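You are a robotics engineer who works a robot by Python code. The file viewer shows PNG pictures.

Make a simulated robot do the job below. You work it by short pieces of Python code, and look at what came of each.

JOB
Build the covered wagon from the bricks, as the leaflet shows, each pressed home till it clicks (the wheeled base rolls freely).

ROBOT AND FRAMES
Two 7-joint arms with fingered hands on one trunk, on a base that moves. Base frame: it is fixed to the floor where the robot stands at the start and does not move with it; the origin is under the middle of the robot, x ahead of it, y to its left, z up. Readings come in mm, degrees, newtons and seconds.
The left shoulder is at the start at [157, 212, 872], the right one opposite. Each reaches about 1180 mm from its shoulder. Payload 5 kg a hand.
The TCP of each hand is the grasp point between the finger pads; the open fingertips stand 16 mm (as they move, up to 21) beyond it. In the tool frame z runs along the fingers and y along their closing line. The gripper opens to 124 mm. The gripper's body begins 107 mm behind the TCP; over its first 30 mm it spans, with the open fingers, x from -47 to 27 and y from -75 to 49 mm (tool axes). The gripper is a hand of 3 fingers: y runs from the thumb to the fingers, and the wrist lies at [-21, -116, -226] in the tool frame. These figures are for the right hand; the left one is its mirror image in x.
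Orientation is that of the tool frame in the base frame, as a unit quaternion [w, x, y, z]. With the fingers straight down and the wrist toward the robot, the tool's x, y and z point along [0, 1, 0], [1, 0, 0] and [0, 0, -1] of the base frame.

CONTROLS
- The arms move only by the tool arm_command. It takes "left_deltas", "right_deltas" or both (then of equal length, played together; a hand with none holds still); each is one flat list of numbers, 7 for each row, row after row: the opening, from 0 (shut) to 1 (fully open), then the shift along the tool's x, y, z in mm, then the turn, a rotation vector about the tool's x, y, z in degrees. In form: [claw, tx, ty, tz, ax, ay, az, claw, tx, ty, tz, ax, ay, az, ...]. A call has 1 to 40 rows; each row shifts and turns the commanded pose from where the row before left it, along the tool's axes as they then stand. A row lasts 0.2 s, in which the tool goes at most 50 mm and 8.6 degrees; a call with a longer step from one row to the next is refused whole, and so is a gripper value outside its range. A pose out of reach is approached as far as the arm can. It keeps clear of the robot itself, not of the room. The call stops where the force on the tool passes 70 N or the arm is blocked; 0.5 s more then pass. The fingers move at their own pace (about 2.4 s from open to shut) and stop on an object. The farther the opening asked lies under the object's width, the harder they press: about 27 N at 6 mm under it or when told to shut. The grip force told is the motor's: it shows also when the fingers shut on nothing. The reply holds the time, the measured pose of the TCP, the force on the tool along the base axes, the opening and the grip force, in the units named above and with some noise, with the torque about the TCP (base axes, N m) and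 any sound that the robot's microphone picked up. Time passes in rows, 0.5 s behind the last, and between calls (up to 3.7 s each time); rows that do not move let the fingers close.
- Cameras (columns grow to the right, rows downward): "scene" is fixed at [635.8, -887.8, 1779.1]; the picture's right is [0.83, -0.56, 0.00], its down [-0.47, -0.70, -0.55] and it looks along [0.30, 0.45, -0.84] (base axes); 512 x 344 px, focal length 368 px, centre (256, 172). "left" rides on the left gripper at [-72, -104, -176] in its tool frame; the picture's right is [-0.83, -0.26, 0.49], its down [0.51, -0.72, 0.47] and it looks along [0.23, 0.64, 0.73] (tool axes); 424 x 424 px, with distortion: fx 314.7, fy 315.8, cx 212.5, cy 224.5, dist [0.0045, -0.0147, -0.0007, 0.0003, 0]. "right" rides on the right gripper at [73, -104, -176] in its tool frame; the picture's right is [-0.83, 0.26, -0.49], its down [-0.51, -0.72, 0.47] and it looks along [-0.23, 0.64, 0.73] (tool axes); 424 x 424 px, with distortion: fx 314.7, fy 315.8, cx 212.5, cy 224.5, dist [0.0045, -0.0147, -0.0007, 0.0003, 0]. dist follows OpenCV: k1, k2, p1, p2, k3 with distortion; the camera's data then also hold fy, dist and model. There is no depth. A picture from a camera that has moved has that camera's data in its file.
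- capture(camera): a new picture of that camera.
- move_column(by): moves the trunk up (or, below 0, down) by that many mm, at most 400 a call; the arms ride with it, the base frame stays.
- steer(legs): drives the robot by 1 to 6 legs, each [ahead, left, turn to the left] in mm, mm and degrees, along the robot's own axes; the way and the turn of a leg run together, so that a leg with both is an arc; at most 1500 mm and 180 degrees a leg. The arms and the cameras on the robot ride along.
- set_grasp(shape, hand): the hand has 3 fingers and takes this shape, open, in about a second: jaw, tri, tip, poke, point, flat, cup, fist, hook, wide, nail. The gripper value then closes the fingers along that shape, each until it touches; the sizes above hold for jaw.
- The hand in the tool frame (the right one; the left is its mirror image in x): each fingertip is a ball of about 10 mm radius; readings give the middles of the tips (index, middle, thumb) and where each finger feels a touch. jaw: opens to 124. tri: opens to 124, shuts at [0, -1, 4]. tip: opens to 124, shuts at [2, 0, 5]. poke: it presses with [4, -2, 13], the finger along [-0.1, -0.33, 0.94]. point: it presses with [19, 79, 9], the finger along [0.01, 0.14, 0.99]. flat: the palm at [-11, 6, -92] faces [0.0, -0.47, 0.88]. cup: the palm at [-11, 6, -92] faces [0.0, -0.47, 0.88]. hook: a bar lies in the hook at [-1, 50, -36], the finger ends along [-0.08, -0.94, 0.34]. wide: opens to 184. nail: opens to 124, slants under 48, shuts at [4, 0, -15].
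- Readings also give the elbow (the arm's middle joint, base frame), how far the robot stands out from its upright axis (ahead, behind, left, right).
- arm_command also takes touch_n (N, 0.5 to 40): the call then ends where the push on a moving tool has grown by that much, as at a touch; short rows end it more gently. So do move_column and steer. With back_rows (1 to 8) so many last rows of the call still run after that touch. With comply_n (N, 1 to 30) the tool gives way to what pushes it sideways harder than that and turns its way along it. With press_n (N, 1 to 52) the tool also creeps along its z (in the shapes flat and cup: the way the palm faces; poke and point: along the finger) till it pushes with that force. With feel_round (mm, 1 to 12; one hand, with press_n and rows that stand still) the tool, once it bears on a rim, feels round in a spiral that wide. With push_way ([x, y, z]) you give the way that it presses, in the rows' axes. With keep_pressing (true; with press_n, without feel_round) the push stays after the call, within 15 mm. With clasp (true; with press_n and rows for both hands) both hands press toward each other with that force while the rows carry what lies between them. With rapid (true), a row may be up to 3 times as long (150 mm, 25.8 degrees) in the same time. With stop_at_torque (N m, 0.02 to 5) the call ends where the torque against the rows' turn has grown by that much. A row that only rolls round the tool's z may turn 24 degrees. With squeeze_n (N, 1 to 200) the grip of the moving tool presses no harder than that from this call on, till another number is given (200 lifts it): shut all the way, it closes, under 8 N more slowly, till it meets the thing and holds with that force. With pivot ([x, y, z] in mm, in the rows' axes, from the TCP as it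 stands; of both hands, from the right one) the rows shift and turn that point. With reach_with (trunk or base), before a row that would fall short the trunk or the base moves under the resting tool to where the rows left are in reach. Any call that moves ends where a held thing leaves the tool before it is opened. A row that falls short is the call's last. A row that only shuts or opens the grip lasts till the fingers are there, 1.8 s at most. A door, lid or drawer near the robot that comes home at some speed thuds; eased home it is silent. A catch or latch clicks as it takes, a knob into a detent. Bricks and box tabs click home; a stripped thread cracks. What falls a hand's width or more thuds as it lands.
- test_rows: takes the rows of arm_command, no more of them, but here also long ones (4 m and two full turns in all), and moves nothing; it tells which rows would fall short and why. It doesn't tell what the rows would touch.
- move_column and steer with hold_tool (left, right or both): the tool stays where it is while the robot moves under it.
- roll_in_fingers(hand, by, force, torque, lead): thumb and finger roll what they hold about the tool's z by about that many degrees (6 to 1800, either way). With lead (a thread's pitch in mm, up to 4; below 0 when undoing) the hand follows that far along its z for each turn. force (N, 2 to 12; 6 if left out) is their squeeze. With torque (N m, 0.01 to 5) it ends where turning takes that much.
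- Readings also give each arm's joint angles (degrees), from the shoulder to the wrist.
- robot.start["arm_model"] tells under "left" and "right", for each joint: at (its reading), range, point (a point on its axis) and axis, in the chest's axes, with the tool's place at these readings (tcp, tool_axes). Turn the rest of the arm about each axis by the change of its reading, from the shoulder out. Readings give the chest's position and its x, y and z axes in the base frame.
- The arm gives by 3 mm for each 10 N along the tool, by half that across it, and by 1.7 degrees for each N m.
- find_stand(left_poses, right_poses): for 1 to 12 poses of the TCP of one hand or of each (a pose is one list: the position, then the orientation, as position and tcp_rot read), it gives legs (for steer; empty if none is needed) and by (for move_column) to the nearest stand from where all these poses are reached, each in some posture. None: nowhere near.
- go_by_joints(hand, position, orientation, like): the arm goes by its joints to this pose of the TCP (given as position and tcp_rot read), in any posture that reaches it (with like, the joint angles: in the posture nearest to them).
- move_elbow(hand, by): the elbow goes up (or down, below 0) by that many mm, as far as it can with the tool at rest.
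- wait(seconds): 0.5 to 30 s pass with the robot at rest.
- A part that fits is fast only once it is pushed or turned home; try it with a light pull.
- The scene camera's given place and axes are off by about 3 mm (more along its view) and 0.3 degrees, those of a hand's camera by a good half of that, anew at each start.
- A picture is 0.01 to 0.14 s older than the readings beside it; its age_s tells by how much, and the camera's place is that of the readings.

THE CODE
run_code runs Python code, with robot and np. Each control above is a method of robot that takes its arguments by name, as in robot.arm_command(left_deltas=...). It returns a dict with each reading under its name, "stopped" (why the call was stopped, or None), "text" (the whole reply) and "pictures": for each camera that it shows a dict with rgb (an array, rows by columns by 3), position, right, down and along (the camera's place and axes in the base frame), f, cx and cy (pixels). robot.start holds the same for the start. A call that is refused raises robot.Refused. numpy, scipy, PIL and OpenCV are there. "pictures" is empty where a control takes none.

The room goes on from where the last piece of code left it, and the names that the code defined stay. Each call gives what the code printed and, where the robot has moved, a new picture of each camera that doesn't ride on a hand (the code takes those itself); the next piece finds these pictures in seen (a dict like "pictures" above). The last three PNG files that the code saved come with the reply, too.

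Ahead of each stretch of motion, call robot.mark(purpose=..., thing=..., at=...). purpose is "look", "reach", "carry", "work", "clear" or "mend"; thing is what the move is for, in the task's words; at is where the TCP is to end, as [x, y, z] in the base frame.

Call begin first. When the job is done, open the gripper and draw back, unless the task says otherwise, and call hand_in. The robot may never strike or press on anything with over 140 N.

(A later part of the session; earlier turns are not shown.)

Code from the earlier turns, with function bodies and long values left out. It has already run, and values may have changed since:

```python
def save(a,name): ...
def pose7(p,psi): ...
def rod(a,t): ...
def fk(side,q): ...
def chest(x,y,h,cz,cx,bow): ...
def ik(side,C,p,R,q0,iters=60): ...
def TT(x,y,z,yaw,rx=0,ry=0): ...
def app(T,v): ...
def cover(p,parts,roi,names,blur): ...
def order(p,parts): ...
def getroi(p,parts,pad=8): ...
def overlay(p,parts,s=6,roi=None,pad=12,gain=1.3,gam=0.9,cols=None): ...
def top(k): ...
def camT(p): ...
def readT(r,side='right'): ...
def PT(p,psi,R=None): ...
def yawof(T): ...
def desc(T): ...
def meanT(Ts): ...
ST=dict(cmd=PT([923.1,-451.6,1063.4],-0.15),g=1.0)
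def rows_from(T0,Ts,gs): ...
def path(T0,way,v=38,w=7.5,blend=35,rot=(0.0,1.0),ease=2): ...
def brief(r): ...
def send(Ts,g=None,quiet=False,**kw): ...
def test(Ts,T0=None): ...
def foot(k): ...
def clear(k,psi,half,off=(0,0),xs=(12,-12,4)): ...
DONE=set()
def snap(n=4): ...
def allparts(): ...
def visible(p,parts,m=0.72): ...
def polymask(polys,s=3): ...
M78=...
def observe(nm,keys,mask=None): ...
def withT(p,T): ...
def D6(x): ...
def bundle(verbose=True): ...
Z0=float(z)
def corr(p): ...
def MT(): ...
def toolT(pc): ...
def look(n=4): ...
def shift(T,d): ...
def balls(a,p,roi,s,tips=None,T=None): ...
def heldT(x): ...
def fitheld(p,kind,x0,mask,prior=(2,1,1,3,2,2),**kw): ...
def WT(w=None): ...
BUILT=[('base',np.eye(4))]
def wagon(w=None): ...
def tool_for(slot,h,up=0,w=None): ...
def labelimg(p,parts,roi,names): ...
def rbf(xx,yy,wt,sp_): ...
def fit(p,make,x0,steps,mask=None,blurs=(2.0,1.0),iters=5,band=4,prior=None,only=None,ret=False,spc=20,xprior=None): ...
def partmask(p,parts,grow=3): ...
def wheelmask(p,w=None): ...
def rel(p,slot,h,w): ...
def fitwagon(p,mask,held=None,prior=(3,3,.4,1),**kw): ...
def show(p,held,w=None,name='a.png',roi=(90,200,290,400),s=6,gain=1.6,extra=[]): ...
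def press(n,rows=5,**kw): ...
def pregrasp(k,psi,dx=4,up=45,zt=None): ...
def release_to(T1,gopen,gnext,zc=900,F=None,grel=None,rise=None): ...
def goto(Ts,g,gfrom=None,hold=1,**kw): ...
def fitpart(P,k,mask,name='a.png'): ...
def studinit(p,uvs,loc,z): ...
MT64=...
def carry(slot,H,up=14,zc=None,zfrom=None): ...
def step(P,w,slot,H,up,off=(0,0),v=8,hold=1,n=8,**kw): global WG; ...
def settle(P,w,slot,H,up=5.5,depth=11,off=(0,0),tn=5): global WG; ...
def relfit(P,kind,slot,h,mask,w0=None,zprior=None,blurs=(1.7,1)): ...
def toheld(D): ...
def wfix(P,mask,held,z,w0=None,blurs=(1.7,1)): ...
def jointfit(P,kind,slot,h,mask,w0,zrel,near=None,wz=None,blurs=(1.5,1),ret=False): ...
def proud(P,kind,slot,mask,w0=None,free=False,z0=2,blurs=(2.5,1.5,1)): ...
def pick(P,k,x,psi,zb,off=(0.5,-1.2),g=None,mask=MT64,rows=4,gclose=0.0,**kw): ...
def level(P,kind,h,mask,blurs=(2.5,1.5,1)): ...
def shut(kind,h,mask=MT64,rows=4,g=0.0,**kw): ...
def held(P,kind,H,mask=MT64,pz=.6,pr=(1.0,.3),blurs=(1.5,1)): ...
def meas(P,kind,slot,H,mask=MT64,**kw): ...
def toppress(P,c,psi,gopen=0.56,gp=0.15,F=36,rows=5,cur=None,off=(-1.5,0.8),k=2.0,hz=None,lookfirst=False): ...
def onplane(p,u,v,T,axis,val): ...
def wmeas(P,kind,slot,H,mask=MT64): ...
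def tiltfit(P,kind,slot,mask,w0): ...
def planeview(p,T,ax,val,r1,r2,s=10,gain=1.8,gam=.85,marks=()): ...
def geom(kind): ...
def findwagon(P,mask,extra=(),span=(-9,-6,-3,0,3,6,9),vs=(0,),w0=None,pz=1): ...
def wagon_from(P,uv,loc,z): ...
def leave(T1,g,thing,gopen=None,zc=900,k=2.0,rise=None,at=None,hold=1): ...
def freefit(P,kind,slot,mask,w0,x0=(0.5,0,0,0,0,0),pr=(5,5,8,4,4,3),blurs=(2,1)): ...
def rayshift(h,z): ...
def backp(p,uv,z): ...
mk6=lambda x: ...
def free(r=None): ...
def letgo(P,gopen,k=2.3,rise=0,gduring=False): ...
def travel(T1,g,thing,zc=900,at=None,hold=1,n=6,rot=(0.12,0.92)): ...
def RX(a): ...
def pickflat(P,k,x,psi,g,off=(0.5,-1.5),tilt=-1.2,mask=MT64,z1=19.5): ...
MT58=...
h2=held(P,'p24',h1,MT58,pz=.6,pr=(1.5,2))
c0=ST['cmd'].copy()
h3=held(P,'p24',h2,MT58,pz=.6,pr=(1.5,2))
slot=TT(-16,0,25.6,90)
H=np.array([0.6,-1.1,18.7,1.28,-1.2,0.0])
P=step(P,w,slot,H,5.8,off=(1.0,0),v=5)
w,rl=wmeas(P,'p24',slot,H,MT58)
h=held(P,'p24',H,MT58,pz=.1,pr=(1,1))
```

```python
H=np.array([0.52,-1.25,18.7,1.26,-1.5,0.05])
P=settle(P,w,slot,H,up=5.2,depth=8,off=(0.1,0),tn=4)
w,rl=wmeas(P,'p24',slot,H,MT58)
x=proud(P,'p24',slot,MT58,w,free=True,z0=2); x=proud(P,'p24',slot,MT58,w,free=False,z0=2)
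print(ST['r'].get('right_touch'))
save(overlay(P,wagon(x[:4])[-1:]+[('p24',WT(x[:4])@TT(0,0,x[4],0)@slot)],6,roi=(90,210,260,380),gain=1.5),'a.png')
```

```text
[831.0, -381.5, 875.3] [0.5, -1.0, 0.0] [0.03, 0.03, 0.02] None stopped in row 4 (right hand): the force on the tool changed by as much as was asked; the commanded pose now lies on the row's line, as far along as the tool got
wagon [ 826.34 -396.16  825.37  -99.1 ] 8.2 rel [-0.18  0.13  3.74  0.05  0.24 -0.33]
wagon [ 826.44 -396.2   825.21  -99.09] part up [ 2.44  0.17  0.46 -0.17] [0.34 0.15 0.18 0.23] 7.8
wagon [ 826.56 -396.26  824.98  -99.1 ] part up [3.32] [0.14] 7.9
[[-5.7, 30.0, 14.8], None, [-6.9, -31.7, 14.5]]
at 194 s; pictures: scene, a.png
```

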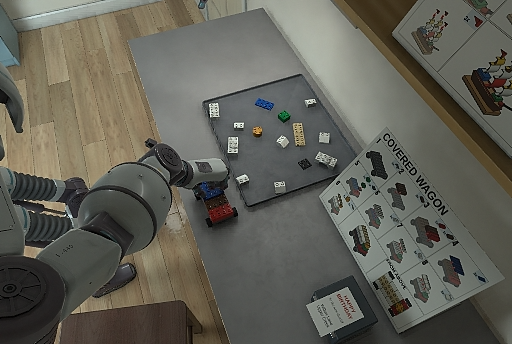

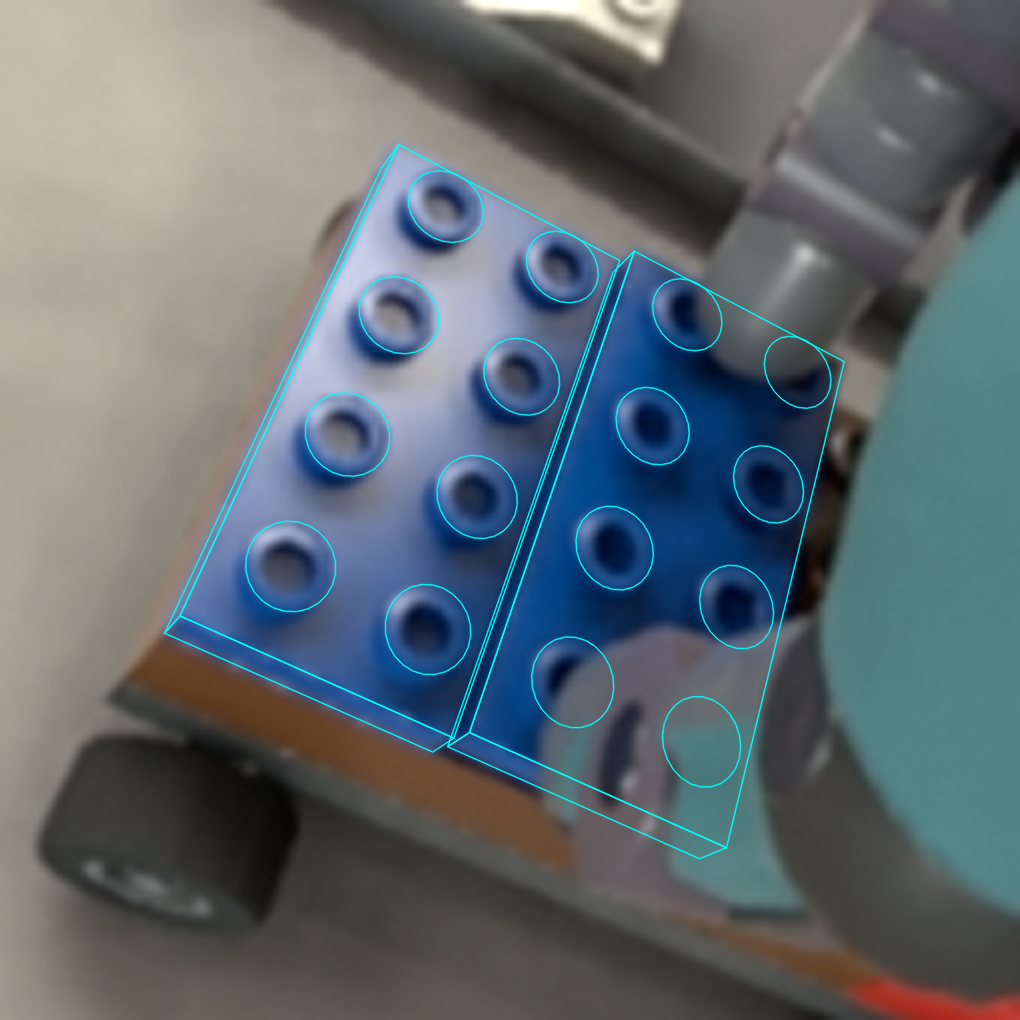

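```python
def presshome(kind,slot,mask,w,F1=14,F2=36,rows=6,lim=3.0,z0=2,name='a.png',roi=(90,190,270,390)):
    r=press(F1,4); P=look(5); x=proud(P,kind,slot,mask,w,free=False,z0=z0); heard=r.get('heard')
    if heard is None and x[4]<lim:
        r=press(F2,rows); P=look(6); x=proud(P,kind,slot,mask,x[:4],free=False,z0=0.5); heard=r.get('heard')
    save(overlay(P,[(kind,WT(x[:4])@TT(0,0,x[4],0)@slot)],6,roi=roi,gain=1.5),name)
    print('HEARD',heard); return P,x,heard
P,x,heard=presshome('p24',slot,MT58,x[:4])
```

```text
195.0 | [829.2, -380.0, 872.1] | [-0.2, 0.1, 13.0] | [-0.05, -0.03, 0.0] | 34.4 | 10.0 | [[0.9, 28.1, 4.8], [-11.6, -2.0, -71.3], [0.2, -29.6, 4.2]] | [32.9, 99.9, -41.5, 138.8, 26.6, -48.0, 87.2] stopped: None {'left_mean force': [-0.23, 0.05, 0.05], 'right_mean force': [-0.76, 0.08, 10.98], 'right_touch': [[-4.1, 28.8, 13.8], None, [-5.0, -31.6, 14.5]], "right joints allow a turn about the tool's z of": [100.0, -340.0]}
wagon [ 827.13 -395.08  825.28  -99.07] part up [3.18] [0.15] 7.2
HEARD None
at 195 s; pictures: scene, a.png
```

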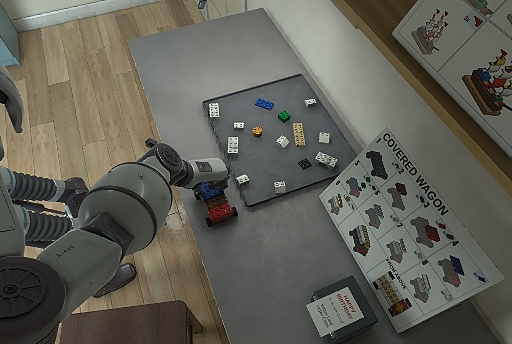

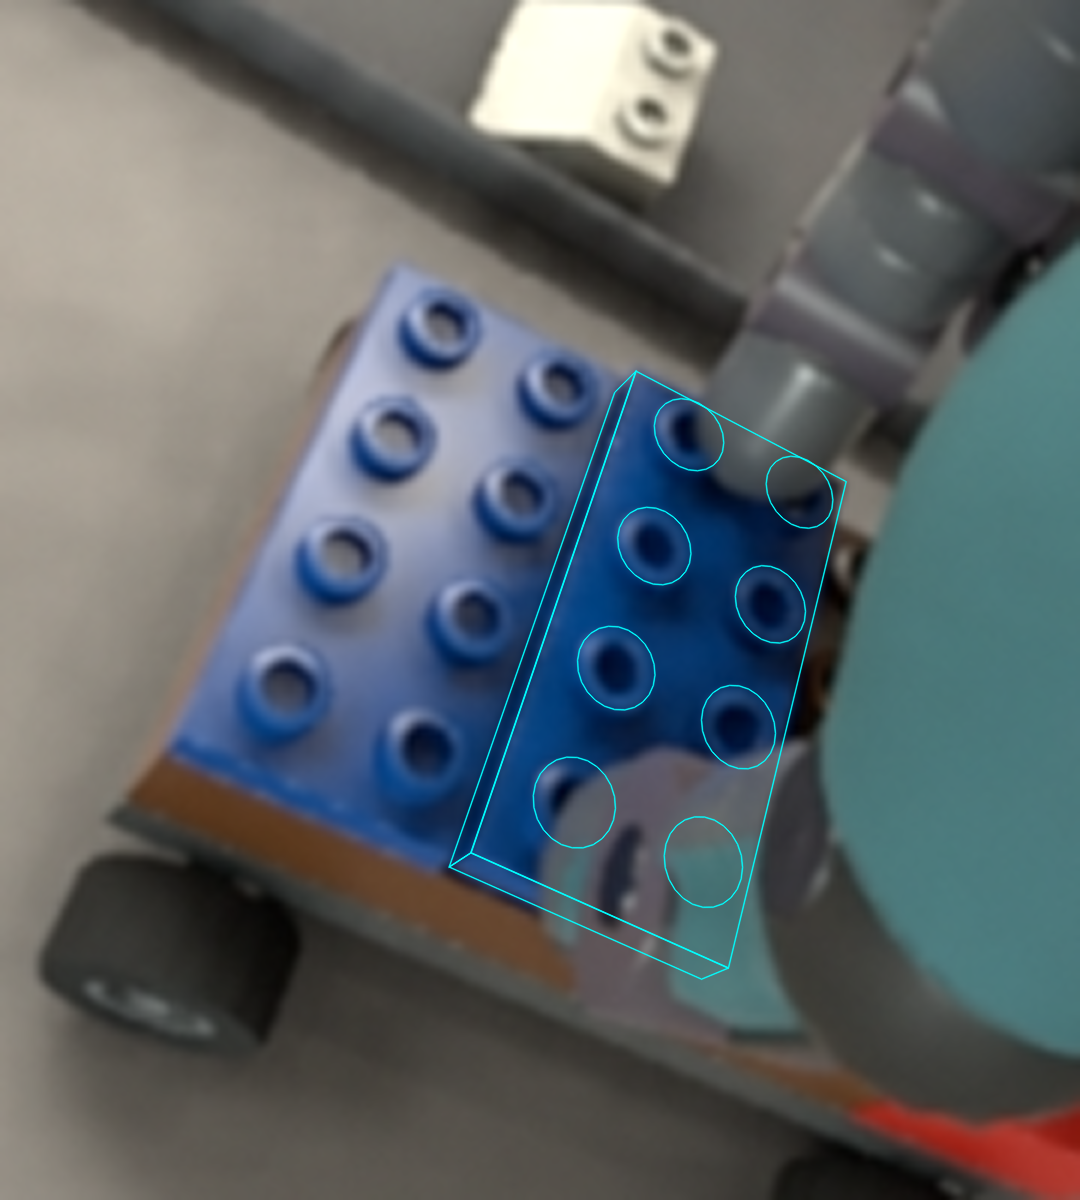

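```python
r=press(36,6); P=look(6); x=proud(P,'p24',slot,MT58,x[:4],free=False,z0=0.5)
save(overlay(P,[('p24',WT(x[:4])@TT(0,0,x[4],0)@slot)],6,roi=(90,190,270,390),gain=1.5),'a.png')
```

```text
196.4 | [831.0, -380.7, 869.5] | [0.2, 0.1, 34.9] | [-0.01, 0.16, -0.09] | 35.4 | 10.1 | [[1.9, 26.8, 5.1], [-11.6, -2.0, -71.3], [0.0, -31.1, 3.7]] | [32.7, 99.3, -41.6, 138.5, 26.1, -48.1, 87.2] stopped: None {'left_mean force': [-0.06, 0.22, 0.02], 'right_mean force': [-0.07, 0.0, 27.88], 'right_touch': [[-3.3, 28.8, 12.8], None, [-4.4, -31.6, 12.0]], "right joints allow a turn about the tool's z of": [100.0, -340.0], 'heard': 'click'}
wagon [ 827.24 -394.86  825.09  -98.99] part up [-0.2] [0.14] 7.3
at 196 s; pictures: scene, a.png
```

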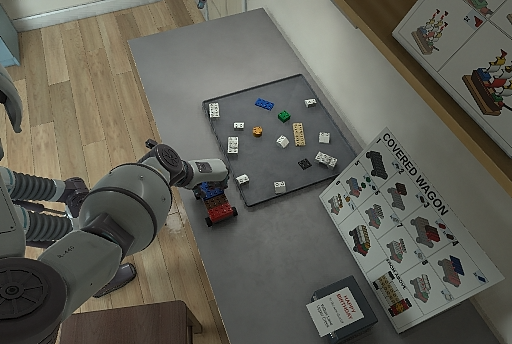

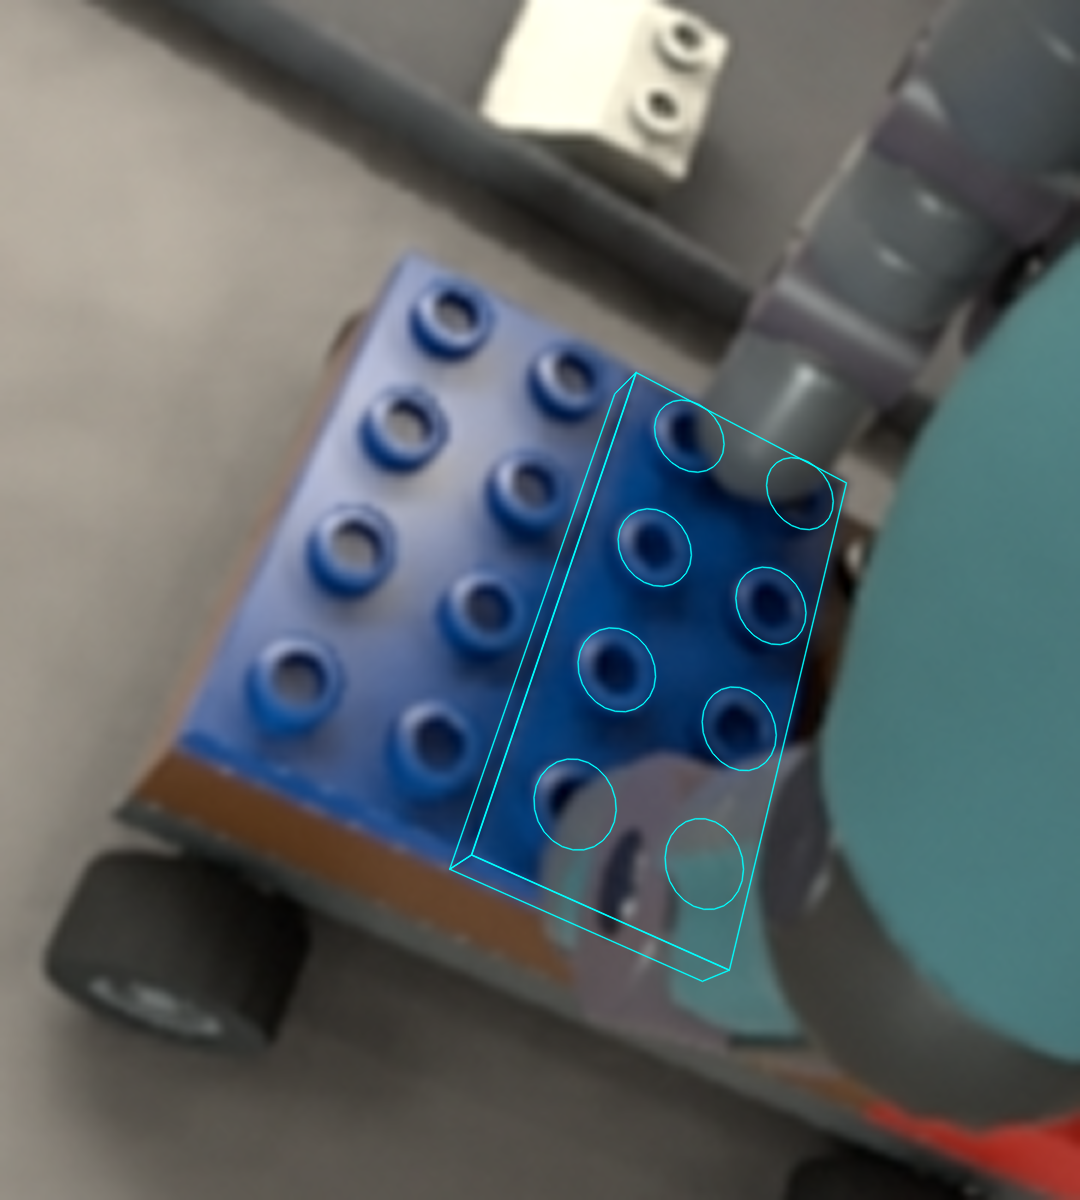

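```python
BUILT.append(('p24',slot)); DONE.add('blue2'); WG=x[:4].copy(); WG[2]=825.6
letgo(P,0.56)
for psi in (-60,120):
    T1=pregrasp('blue1',psi,0.5,up=45); cur=ST['cmd']; p0=cur[:3,3]; p1=T1[:3,3]
    Ts=path(cur,[[p0[0],p0[1],905],[p1[0],p1[1],900],T1],blend=25,rot=(.12,.92)); print(psi,len(Ts),test(Ts+[shift(T1,[0,0,-35])]))
```

```text
letgo [830.8, -381.9, 869.9] [0.5, 0.0, 0.2] 71.1 None None
-60 15 every row is in reach
right fingertips at the last pose, as now bent (base frame): [[1203.0, -181.0, 812.0], [1168.0, -144.0, 875.0], [1157.0, -102.0, 816.0]]
120 22 every row is in reach
right fingertips at the last pose, as now bent (base frame): [[1157.0, -103.0, 813.0], [1192.0, -140.0, 875.0], [1202.0, -182.0, 816.0]]
at 198 s; pictures: scene
```

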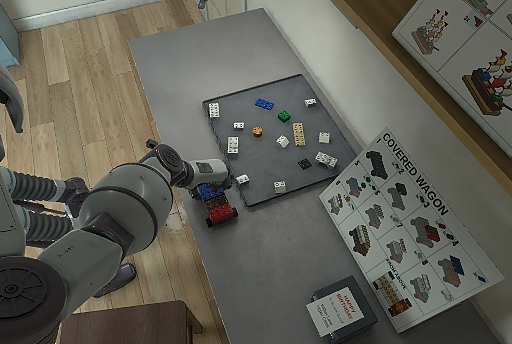

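```python
def posture(Ts,q=None):
    r=ST['r']; C=(np.array(r['chest position']),np.array(r['chest axes']).T); q=np.array(r['right_joint angles']) if q is None else q; mm=99
    for T in Ts:
        q,e,m,el=ik('right',C,T[:3,3],T[:3,:3],q,iters=25); mm=min(mm,m)
    return q.round(0),round(e,1),round(m,1),round(mm,1),el.round(0)
for psi in (-60,120):
    T1=pregrasp('blue1',psi,0.5,up=45); cur=ST['cmd']; p0=cur[:3,3]; p1=T1[:3,3]
    Ts=path(cur,[[p0[0],p0[1],905],[p1[0],p1[1],900],T1],blend=25,rot=(.12,.92)); print(psi,posture(Ts+[shift(T1,[0,0,-35])]))
```

```text
-60 (array([  86.,   29.,  -72.,   85.,   29., -104.,  108.]), np.float64(0.0), np.float64(11.3), np.float64(4.0), array([ 807., -380., 1056.]))
120 (array([ 89.,  25., -60.,  51.,  96., -95., -99.]), np.float64(0.0), np.float64(20.4), np.float64(4.0), array([ 831., -352., 1078.]))
at 198 s; pictures: none, as the robot has not moved
```

```python
P=travel(pregrasp('blue1',-60,0.5,up=45),0.58,'blue 2x4 plate',zc=905)
x=fitpart(P,'blue1',M78)
```

```text
None None None [0.4, 0.0, 0.5] [73.1, 22.2, -48.8, 86.5, 10.8, -110.8, 91.7] aim [1180.7 -140.5  855.6  -60.     0.     0. ] is [1180.8 -142.6  854.6  -59.9    0.4   -0.2]
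blue1 [1180.3 -140.8  -60. ] -> [1179.56 -141.81  -59.93] [0.04 0.05 0.13] 5.7
at 202 s; pictures: scene, a.png
```

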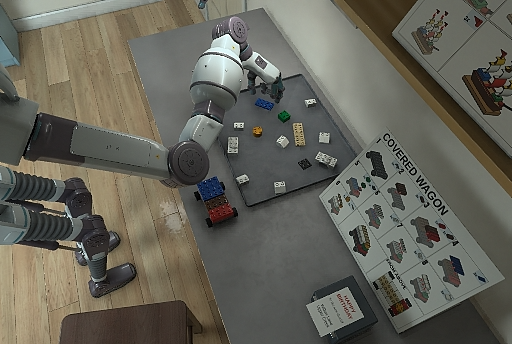

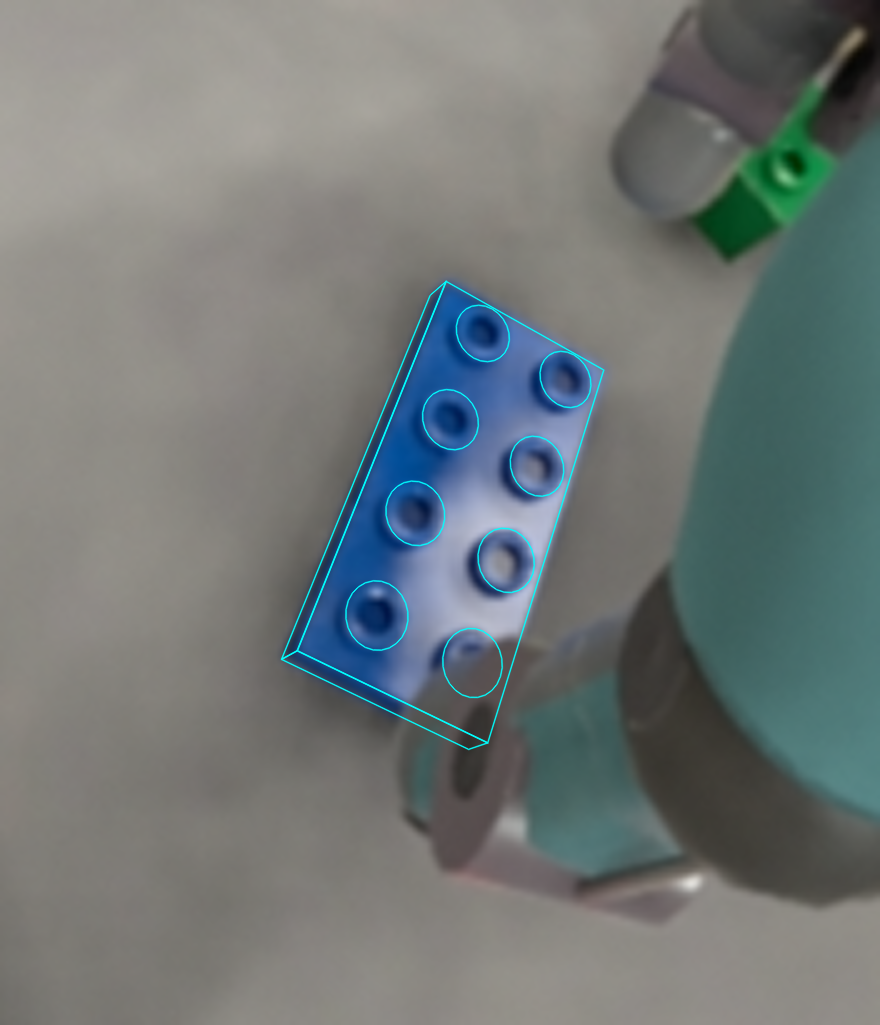

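```python
Pg,hg=pickflat(P,'blue1',x,-59.9,0.53,off=(0.5,-0.5),tilt=-1.0)
assert abs(hg[0]-0.5)<2.5 and abs(hg[1]+0.5)<3 and hg[2]<18.8
ST['g']=0.0; r=press(5,5,squeeze_n=200)
P=look(6); h1=level(P,'p24',hg,MT58)
assert r.get('right_touch') and 28<r['right_grip_width']<56
robot.mark(purpose="carry",thing=ST['thing'],at=[825,-412,870])
cur=meanT([toolT(P),P['read']]); ST['cmd']=shift(cur,[0,0,-1.5])
r=send([shift(cur,[0,0,z]) for z in (0,2,6,12,20,26,26)],squeeze_n=10)
P=look(8)
h3=held(P,'p24',h1,MT58,pz=.6,pr=(1.5,2))
save(overlay(P,[('p24',toolT(P)@heldT(h3))],5,pad=45,gain=1.6),'a.png')
```

```text
down [1179.0, -142.7, 821.6] [-0.7, 1.2, -0.1] [[0.7, 42.9, 4.8], [-13.6, -3.9, -56.5], [-0.5, -43.7, 3.1]] None
204.2 | [1179.1, -142.2, 820.9] | [-0.5, 0.3, 1.8] | [0.06, 0.02, 0.03] | 66.0 | 0.0 | [[0.7, 42.9, 4.8], [-13.6, -3.9, -56.5], [-0.5, -43.7, 3.1]] | [71.6, 22.1, -50.5, 85.1, 9.4, -108.1, 93.5] stopped: None {'left_mean force': [-0.05, -0.08, -0.27], 'right_mean force': [-0.11, -0.05, 3.77], "right joints allow a turn about the tool's z of": [10.0, -260.0]}
on tray: by height [ 0.96 -0.29 16.73 -0.17 -0.01  0.64] 4.5 by scale [ 0.6   0.33 17.89 -0.26 -0.01  0.64] 4.4
206.1 | [1178.4, -141.3, 821.6] | [-1.0, 1.3, 6.0] | [0.19, 0.07, -0.02] | 43.1 | 4.2 | [[1.2, 31.8, 4.9], [-13.6, -3.9, -56.5], [-0.1, -28.6, 2.4]] | [71.6, 22.0, -50.6, 85.0, 9.2, -108.2, 93.5] stopped: None {'left_mean force': [-0.04, 0.14, -0.04], 'right_mean force': [-0.79, -0.02, 5.12], 'right_touch': [None, None, [-2.1, -29.2, 11.5]], "right joints allow a turn about the tool's z of": [10.0, -260.0]}
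on tray: by height [ 1.98  0.83 17.35  2.06 -0.06  0.97] 4.1 by scale [ 1.47  1.7  18.96  1.96 -0.07  0.97] 4.0
208.0 | [1180.0, -144.7, 844.6] | [0.0, -0.5, -0.4] | [0.02, 0.0, -0.02] | 41.4 | 9.8 | [[1.2, 31.8, 4.9], [-12.1, -4.0, -70.9], [-0.1, -28.6, 2.4]] | [72.7, 22.2, -49.9, 86.3, 9.2, -110.3, 92.3] stopped: None {'right_touch': [[-5.9, 32.0, 14.0], None, [-6.3, -29.7, 13.4]], "right joints allow a turn about the tool's z of": [10.0, -260.0]}
held [ 1.93  1.01 19.17  2.7  -0.1  -0.77] 6.1
at 208 s; pictures: scene, a.png
```

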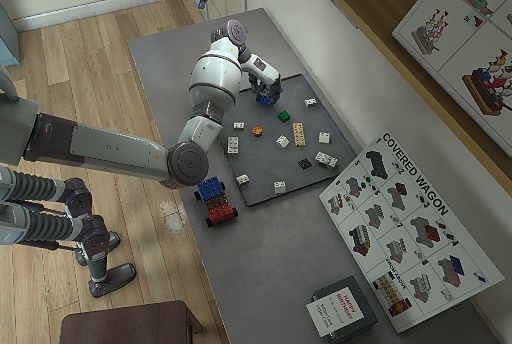

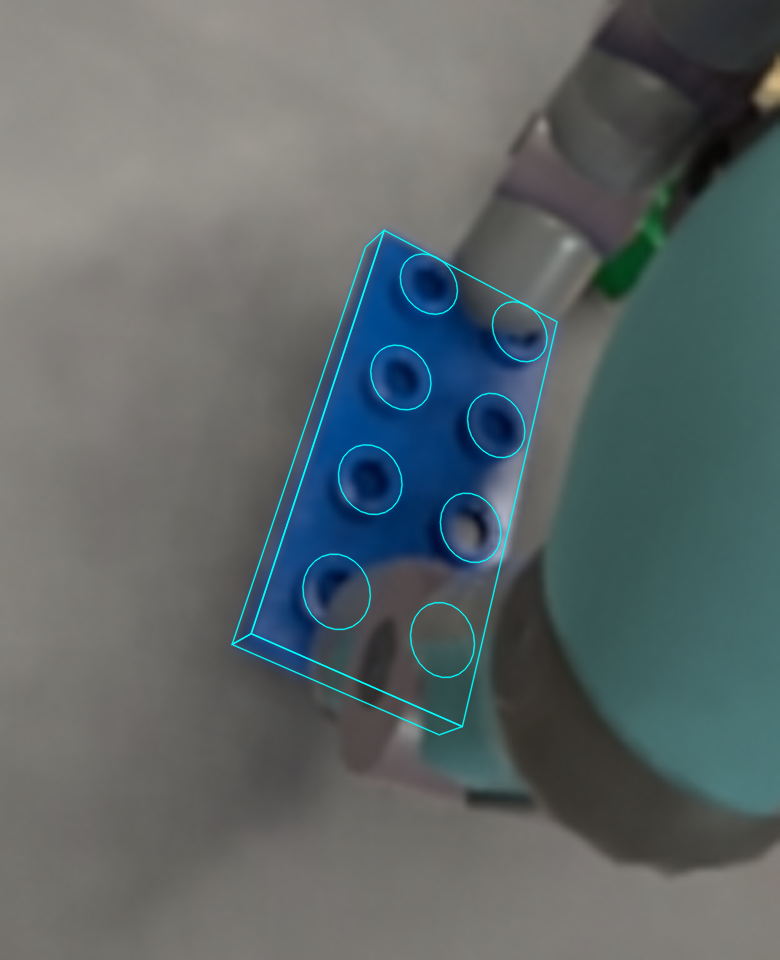

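```python
H=rayshift(h3,18.9); H[4]=-0.6; H[5]=0.0
slot=TT(16,0,25.6,90)
P=carry(TT(1.5,0,0,0)@slot,H,up=13)
assert ST['r']['stopped'] is None
h=held(P,'p24',H,MT58,pz=.1,pr=(1.5,2))
w,rl=wmeas(P,'p24',slot,h,MT58)
save(overlay(P,wagon(w)[-2:]+[('p24',toolT(P)@heldT(h))],5,roi=(30,170,260,400),gain=1.5),'a.png')
```

```text
211.9 | [823.1, -413.0, 882.6] | [-0.3, 0.4, -0.3] | [-0.01, 0.01, 0.0] | 40.5 | 9.8 | [[1.1, 31.5, 4.5], [-12.1, -4.0, -70.9], [-0.1, -28.6, 2.4]] | [36.1, 103.4, -46.8, 137.8, 26.2, -45.2, 87.7] stopped: None {'right_touch': [[-6.9, 32.6, 14.8], None, [-7.0, -30.4, 14.0]], "right joints allow a turn about the tool's z of": [100.0, -360.0]}
aim [ 823.22 -414.15  883.08  -11.69    0.03    0.6 ] is [ 823.28 -414.55  883.74  -11.69   -0.05    0.09]
held [ 1.5   0.72 18.91  2.98 -1.22 -0.55] 8.5
wagon [ 826.48 -397.93  826.08  -99.08] 7.9 rel [-0.57  0.26 13.15  0.6  -1.13  0.37]
at 212 s; pictures: scene, a.png
```

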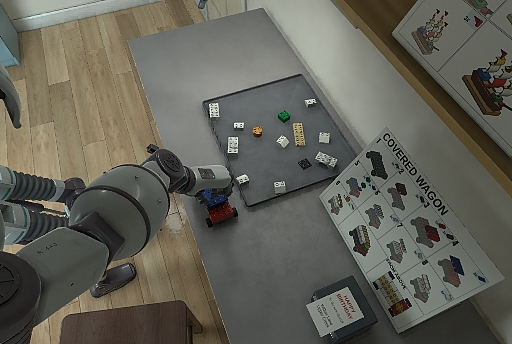

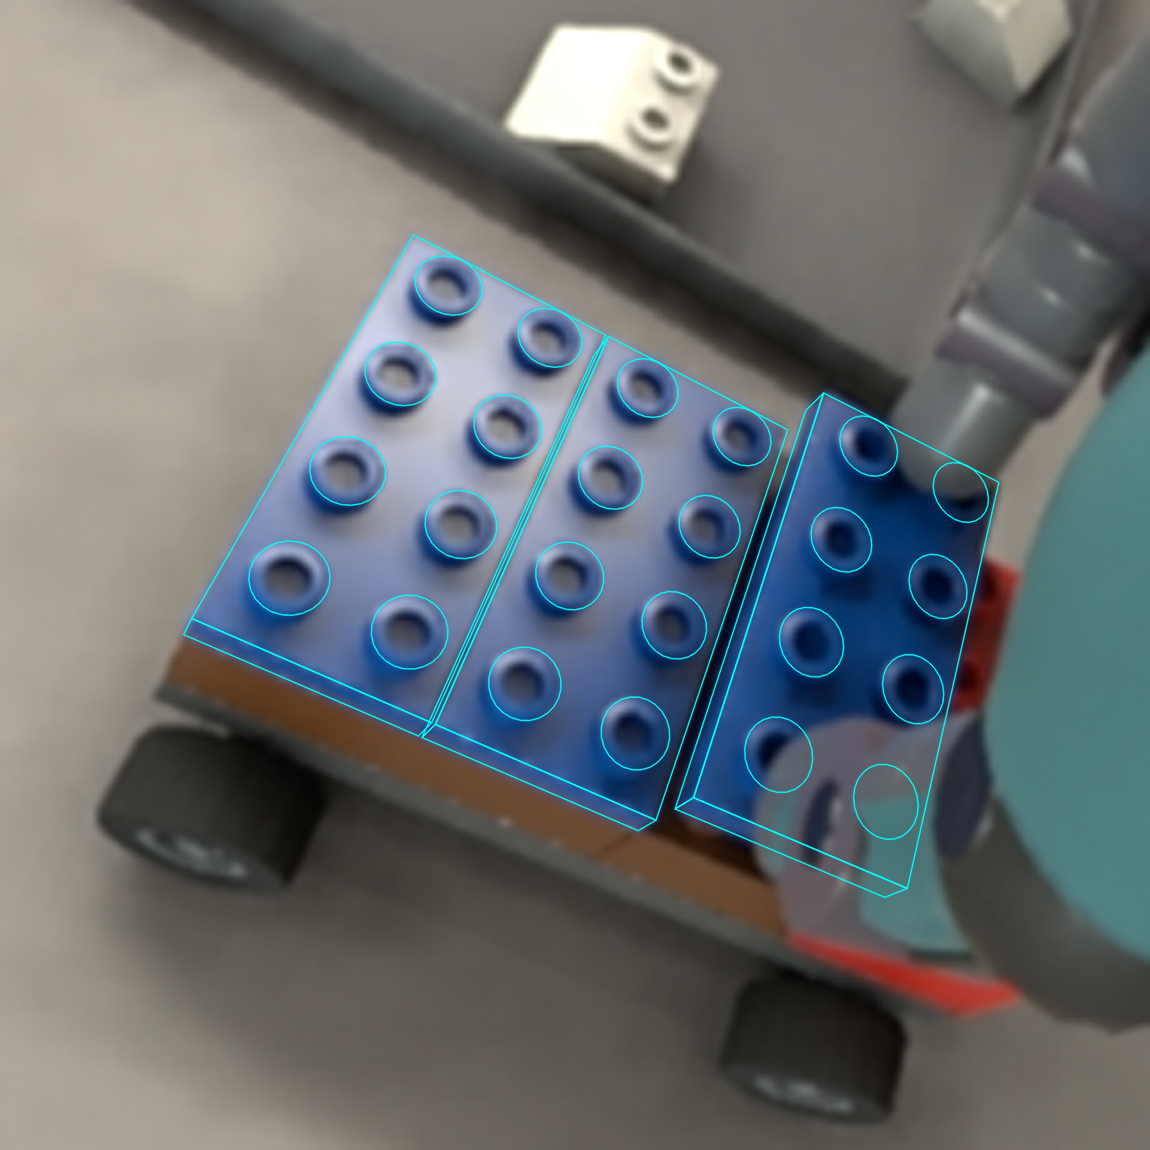

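```python
H=(H+h)/2; H[0]-=0.1; print(H)
P=step(P,w,slot,H,5.8,off=(1.1,0),v=5)
w,rl=wmeas(P,'p24',slot,H,MT58)
assert abs(rl[0])<3 and abs(rl[1])<3 and abs(ST['r']['right_contact_force'][2])<3
P=settle(P,w,slot,H,up=5.2,depth=8,off=(0.1,0),tn=4)
w,rl=wmeas(P,'p24',slot,H,MT58)
x=proud(P,'p24',slot,MT58,w,free=False,z0=2)
if abs(rl[0])<0.8 and abs(rl[1])<0.8:
    P,x,heard=presshome('p24',slot,MT58,x[:4],lim=3.6)
else: save(overlay(P,wagon(x[:4])[-1:]+[('p24',WT(x[:4])@TT(0,0,x[4],0)@slot)],6,roi=(90,210,260,380),gain=1.5),'a.png')
```

```text
[ 1.66530984  0.79044815 18.90345448  2.84187165 -0.90900541 -0.2730884 ]
212.9 | [824.0, -414.7, 874.6] | [-0.6, 0.4, 0.5] | [0.0, -0.01, -0.01] | 40.5 | 10.0 | [[1.1, 31.5, 4.5], [-12.1, -4.0, -70.9], [-0.1, -28.6, 2.4]] | [36.1, 103.1, -47.7, 137.0, 25.3, -43.9, 88.7] stopped: None {'right_touch': [[-7.5, 33.1, 14.5], None, [-7.1, -30.1, 13.2]], "right joints allow a turn about the tool's z of": [110.0, -360.0]}
wagon [ 826.51 -396.28  826.33  -99.15] 8.1 rel [0.71 0.45 5.05 0.18 0.26 0.03]
[824.4, -413.8, 874.5] [0.5, 0.1, -0.9] [-0.01, -0.03, -0.04] None stopped in row 4 (right hand): the force on the tool changed by as much as was asked; the commanded pose now lies on the row's line, as far along as the tool got
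wagon [ 826.23 -397.53  827.24  -99.03] 8.1 rel [-1.05  0.6   4.18  0.16  0.19 -0.09]
wagon [ 826.3  -397.5   827.3   -98.96] part up [3.4] [0.18] 8.1
at 214 s; pictures: scene, a.png
```

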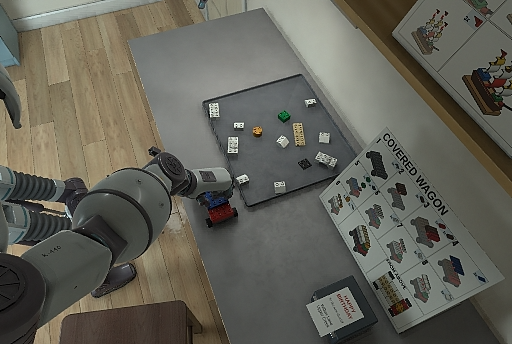

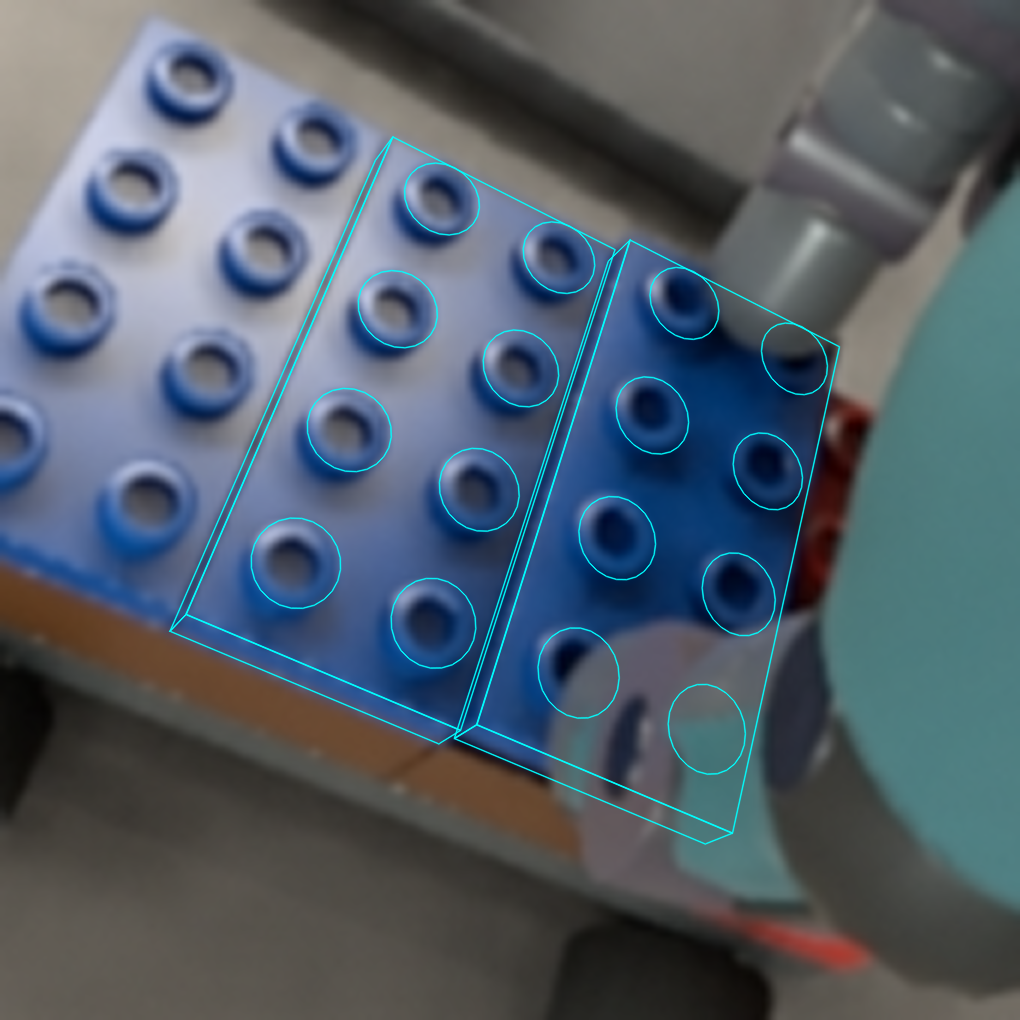

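```python
ST['cmd']=toolT(P); T1=shift(ST['cmd'],WT(w)[:3,:3]@[0.6,-0.5,-0.6]); send([T1],quiet=True)
P,x,heard=presshome('p24',slot,MT58,x[:4],lim=3.5)
x2=proud(P,'p24',slot,MT58,x[:4],free=True,z0=x[4])
```

```text
216.1 | [822.2, -415.1, 871.6] | [0.0, 0.6, 13.7] | [0.03, -0.08, -0.03] | 40.7 | 9.8 | [[1.1, 31.5, 4.5], [-12.1, -4.0, -70.9], [0.4, -29.2, 4.1]] | [35.8, 102.5, -47.5, 136.8, 25.5, -44.5, 88.2] stopped: None {'left_mean force': [0.04, 0.19, 0.0], 'right_mean force': [-0.01, -0.15, 11.43], 'right_touch': [[-2.6, 31.7, 12.9], None, [-5.7, -30.1, 13.6]], "right joints allow a turn about the tool's z of": [100.0, -330.0]}
wagon [ 827.45 -398.02  825.49  -99.11] part up [3.07] [0.15] 7.6
217.6 | [822.8, -413.0, 868.6] | [-0.6, 0.5, 34.9] | [-0.04, 0.01, -0.07] | 42.1 | 9.8 | [[1.2, 31.0, 3.6], [-12.1, -4.0, -70.9], [0.1, -29.5, 3.3]] | [35.7, 101.8, -47.6, 136.5, 24.6, -44.9, 88.3] stopped: None {'left_mean force': [0.02, 0.14, 0.08], 'right_mean force': [-0.53, 0.12, 28.53], 'right_touch': [[-2.7, 32.1, 12.2], None, [-3.0, -29.9, 12.7]], "right joints allow a turn about the tool's z of": [110.0, -330.0], 'heard': 'click'}
wagon [ 826.4  -395.54  825.35  -99.18] part up [-0.24] [0.15] 7.9
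HEARD click
wagon [ 826.13 -395.44  825.94  -99.18] part up [-1.71  0.31  0.86 -0.09] [0.34 0.15 0.2  0.15] 7.9
at 218 s; pictures: scene, a.png
```

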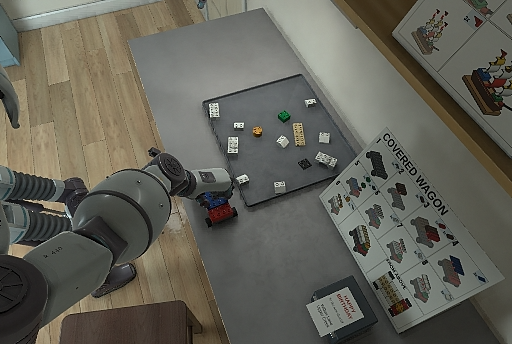

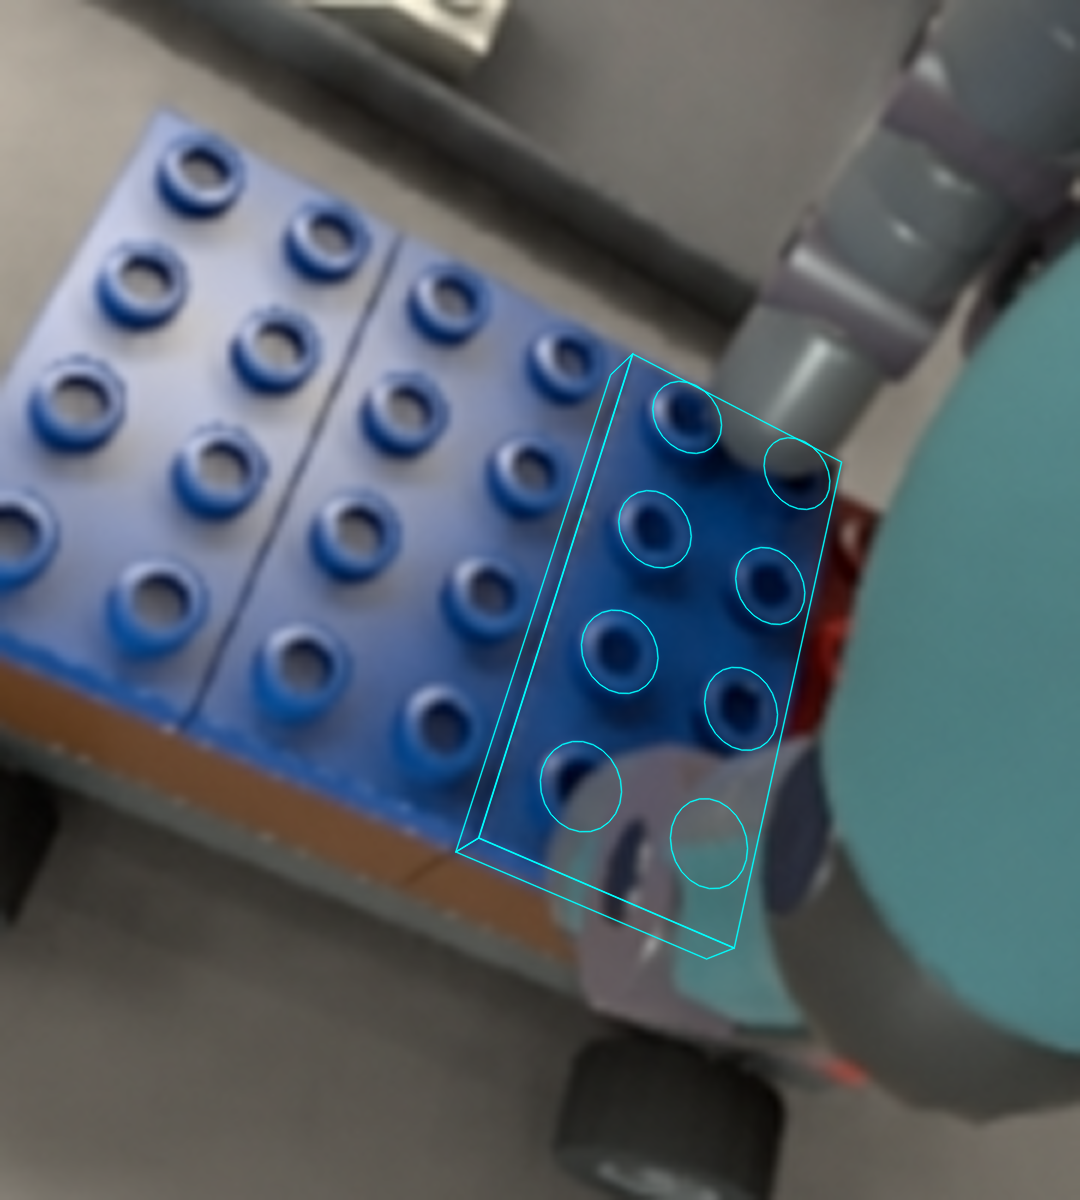

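```python
BUILT.append(('p24',slot)); DONE.add('blue1'); WG=x[:4].copy(); WG[2]=825.7
print(clear('black',-2,20,xs=(0,0,0)),clear('black',88,20,xs=(0,0,0)))
letgo(P,0.56)
P=travel(pregrasp('black',-2,0.5,up=45),0.3,'black 2x2 plate',zc=905)
x=fitpart(P,'black',MT64,None)
save(overlay(P,[('p22',TT(x[0],x[1],Z0,x[2]))],6,roi=(120,200,300,400),gain=2.2),'a.png')
```

```text
[('i', np.float64(-2.3), 'arch3'), ('m', np.float64(-2.3), 'arch3'), ('t', np.float64(52.9), 'arch3')] [('i', np.float64(37.6), 'tan'), ('m', np.float64(37.6), 'tan'), ('t', np.float64(29.2), 'arch3')]
letgo [821.4, -415.2, 870.5] [-0.1, 0.2, -0.2] 68.8 None None
None None None [-0.2, 0.8, 0.5] [58.7, 56.9, -34.2, 92.9, 48.5, -62.0, 25.6] aim [1139.2 -428.1  855.6   -2.     0.     0. ] is [1141.1 -426.8  855.    -2.1    0.4    0.2]
black [1139.2 -428.6   -1.7] -> [1139.46 -428.02   -3.56] [0.09 0.11 0.42] 11.0
at 222 s; pictures: scene, a.png
```

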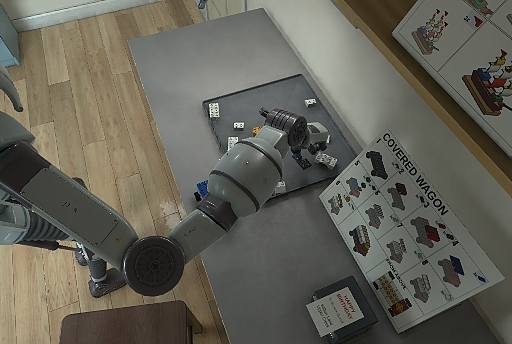

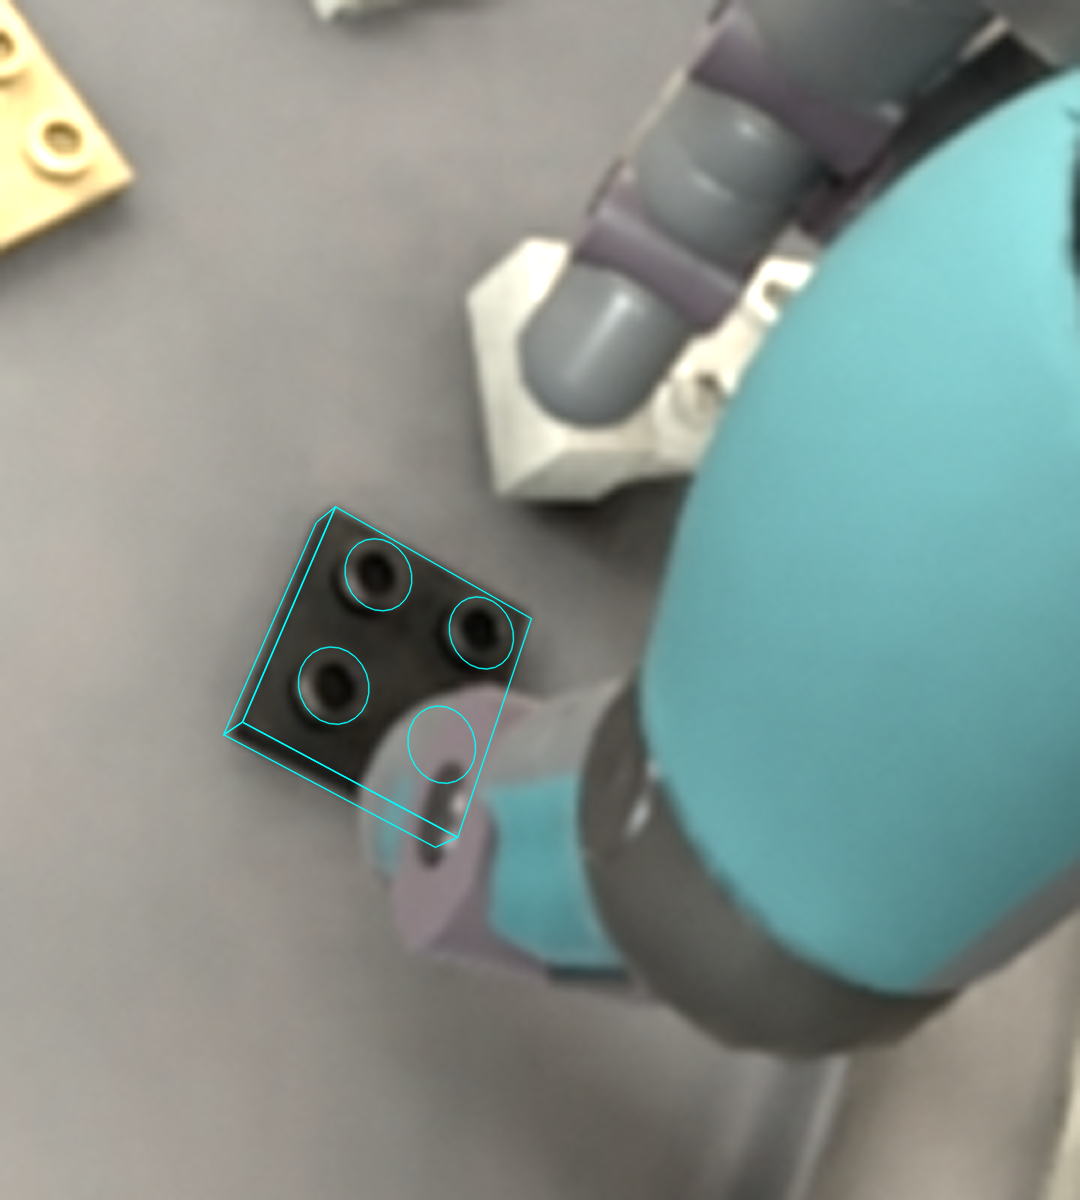

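```python
def zpoly(roi,s,polys): return polymask([[((np.array(q)/s+np.array(roi[:2]))*3) for q in pl] for pl in polys])
MT37=MT64&zpoly((120,200),6,[[(510,350),(540,425),(610,440),(720,350),(1080,0),(700,0),(570,230)],[(350,800),(380,715),(470,675),(630,670),(650,600),(800,240),(1080,40),(1080,1070),(780,1075),(540,990),(395,960)]])
x=fitpart(P,'black',MT37,None)
Pg,hg=pickflat(P,'black',x,float(x[2]),0.19,off=(0.5,0.3),tilt=-1.0,mask=MT37)
save(overlay(Pg,[('p22',toolT(Pg)@heldT(hg))],6,roi=(120,200,300,400),gain=2.2),'a.png')
```

```text
black [1139.2 -428.6   -1.7] -> [1139.7  -428.21   -2.18] [0.05 0.06 0.23] 3.4
down [1137.2, -432.2, 822.5] [-0.7, -0.4, 2.3] [[1.9, 19.6, 3.5], [-12.9, -4.4, -59.2], [-0.3, -20.6, 2.2]] [[2.3, 14.5, 11.4], None, [-0.7, -14.9, 9.0]]
225.0 | [1138.0, -430.7, 824.6] | [-0.1, 0.2, 5.6] | [-0.02, -0.04, -0.01] | 20.4 | 1.4 | [[1.6, 18.7, 4.5], [-12.5, -3.8, -64.5], [-0.8, -20.2, 2.8]] | [56.2, 56.9, -35.1, 92.1, 46.4, -57.3, 26.6] stopped: None {'left_mean force': [0.29, 0.18, -0.05], 'right_mean force': [-0.66, 0.08, 3.88], 'right_touch': [[2.5, 15.3, 11.7], None, [-0.9, -13.0, 10.3]], "right joints allow a turn about the tool's z of": [150.0, -180.0]}
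on tray: by height [ 1.84  0.83 19.36 -0.61  0.03  0.92] 8.7 by scale [ 1.82  0.86 19.47 -0.59  0.03  0.92] 8.7
at 225 s; pictures: scene, a.png
```

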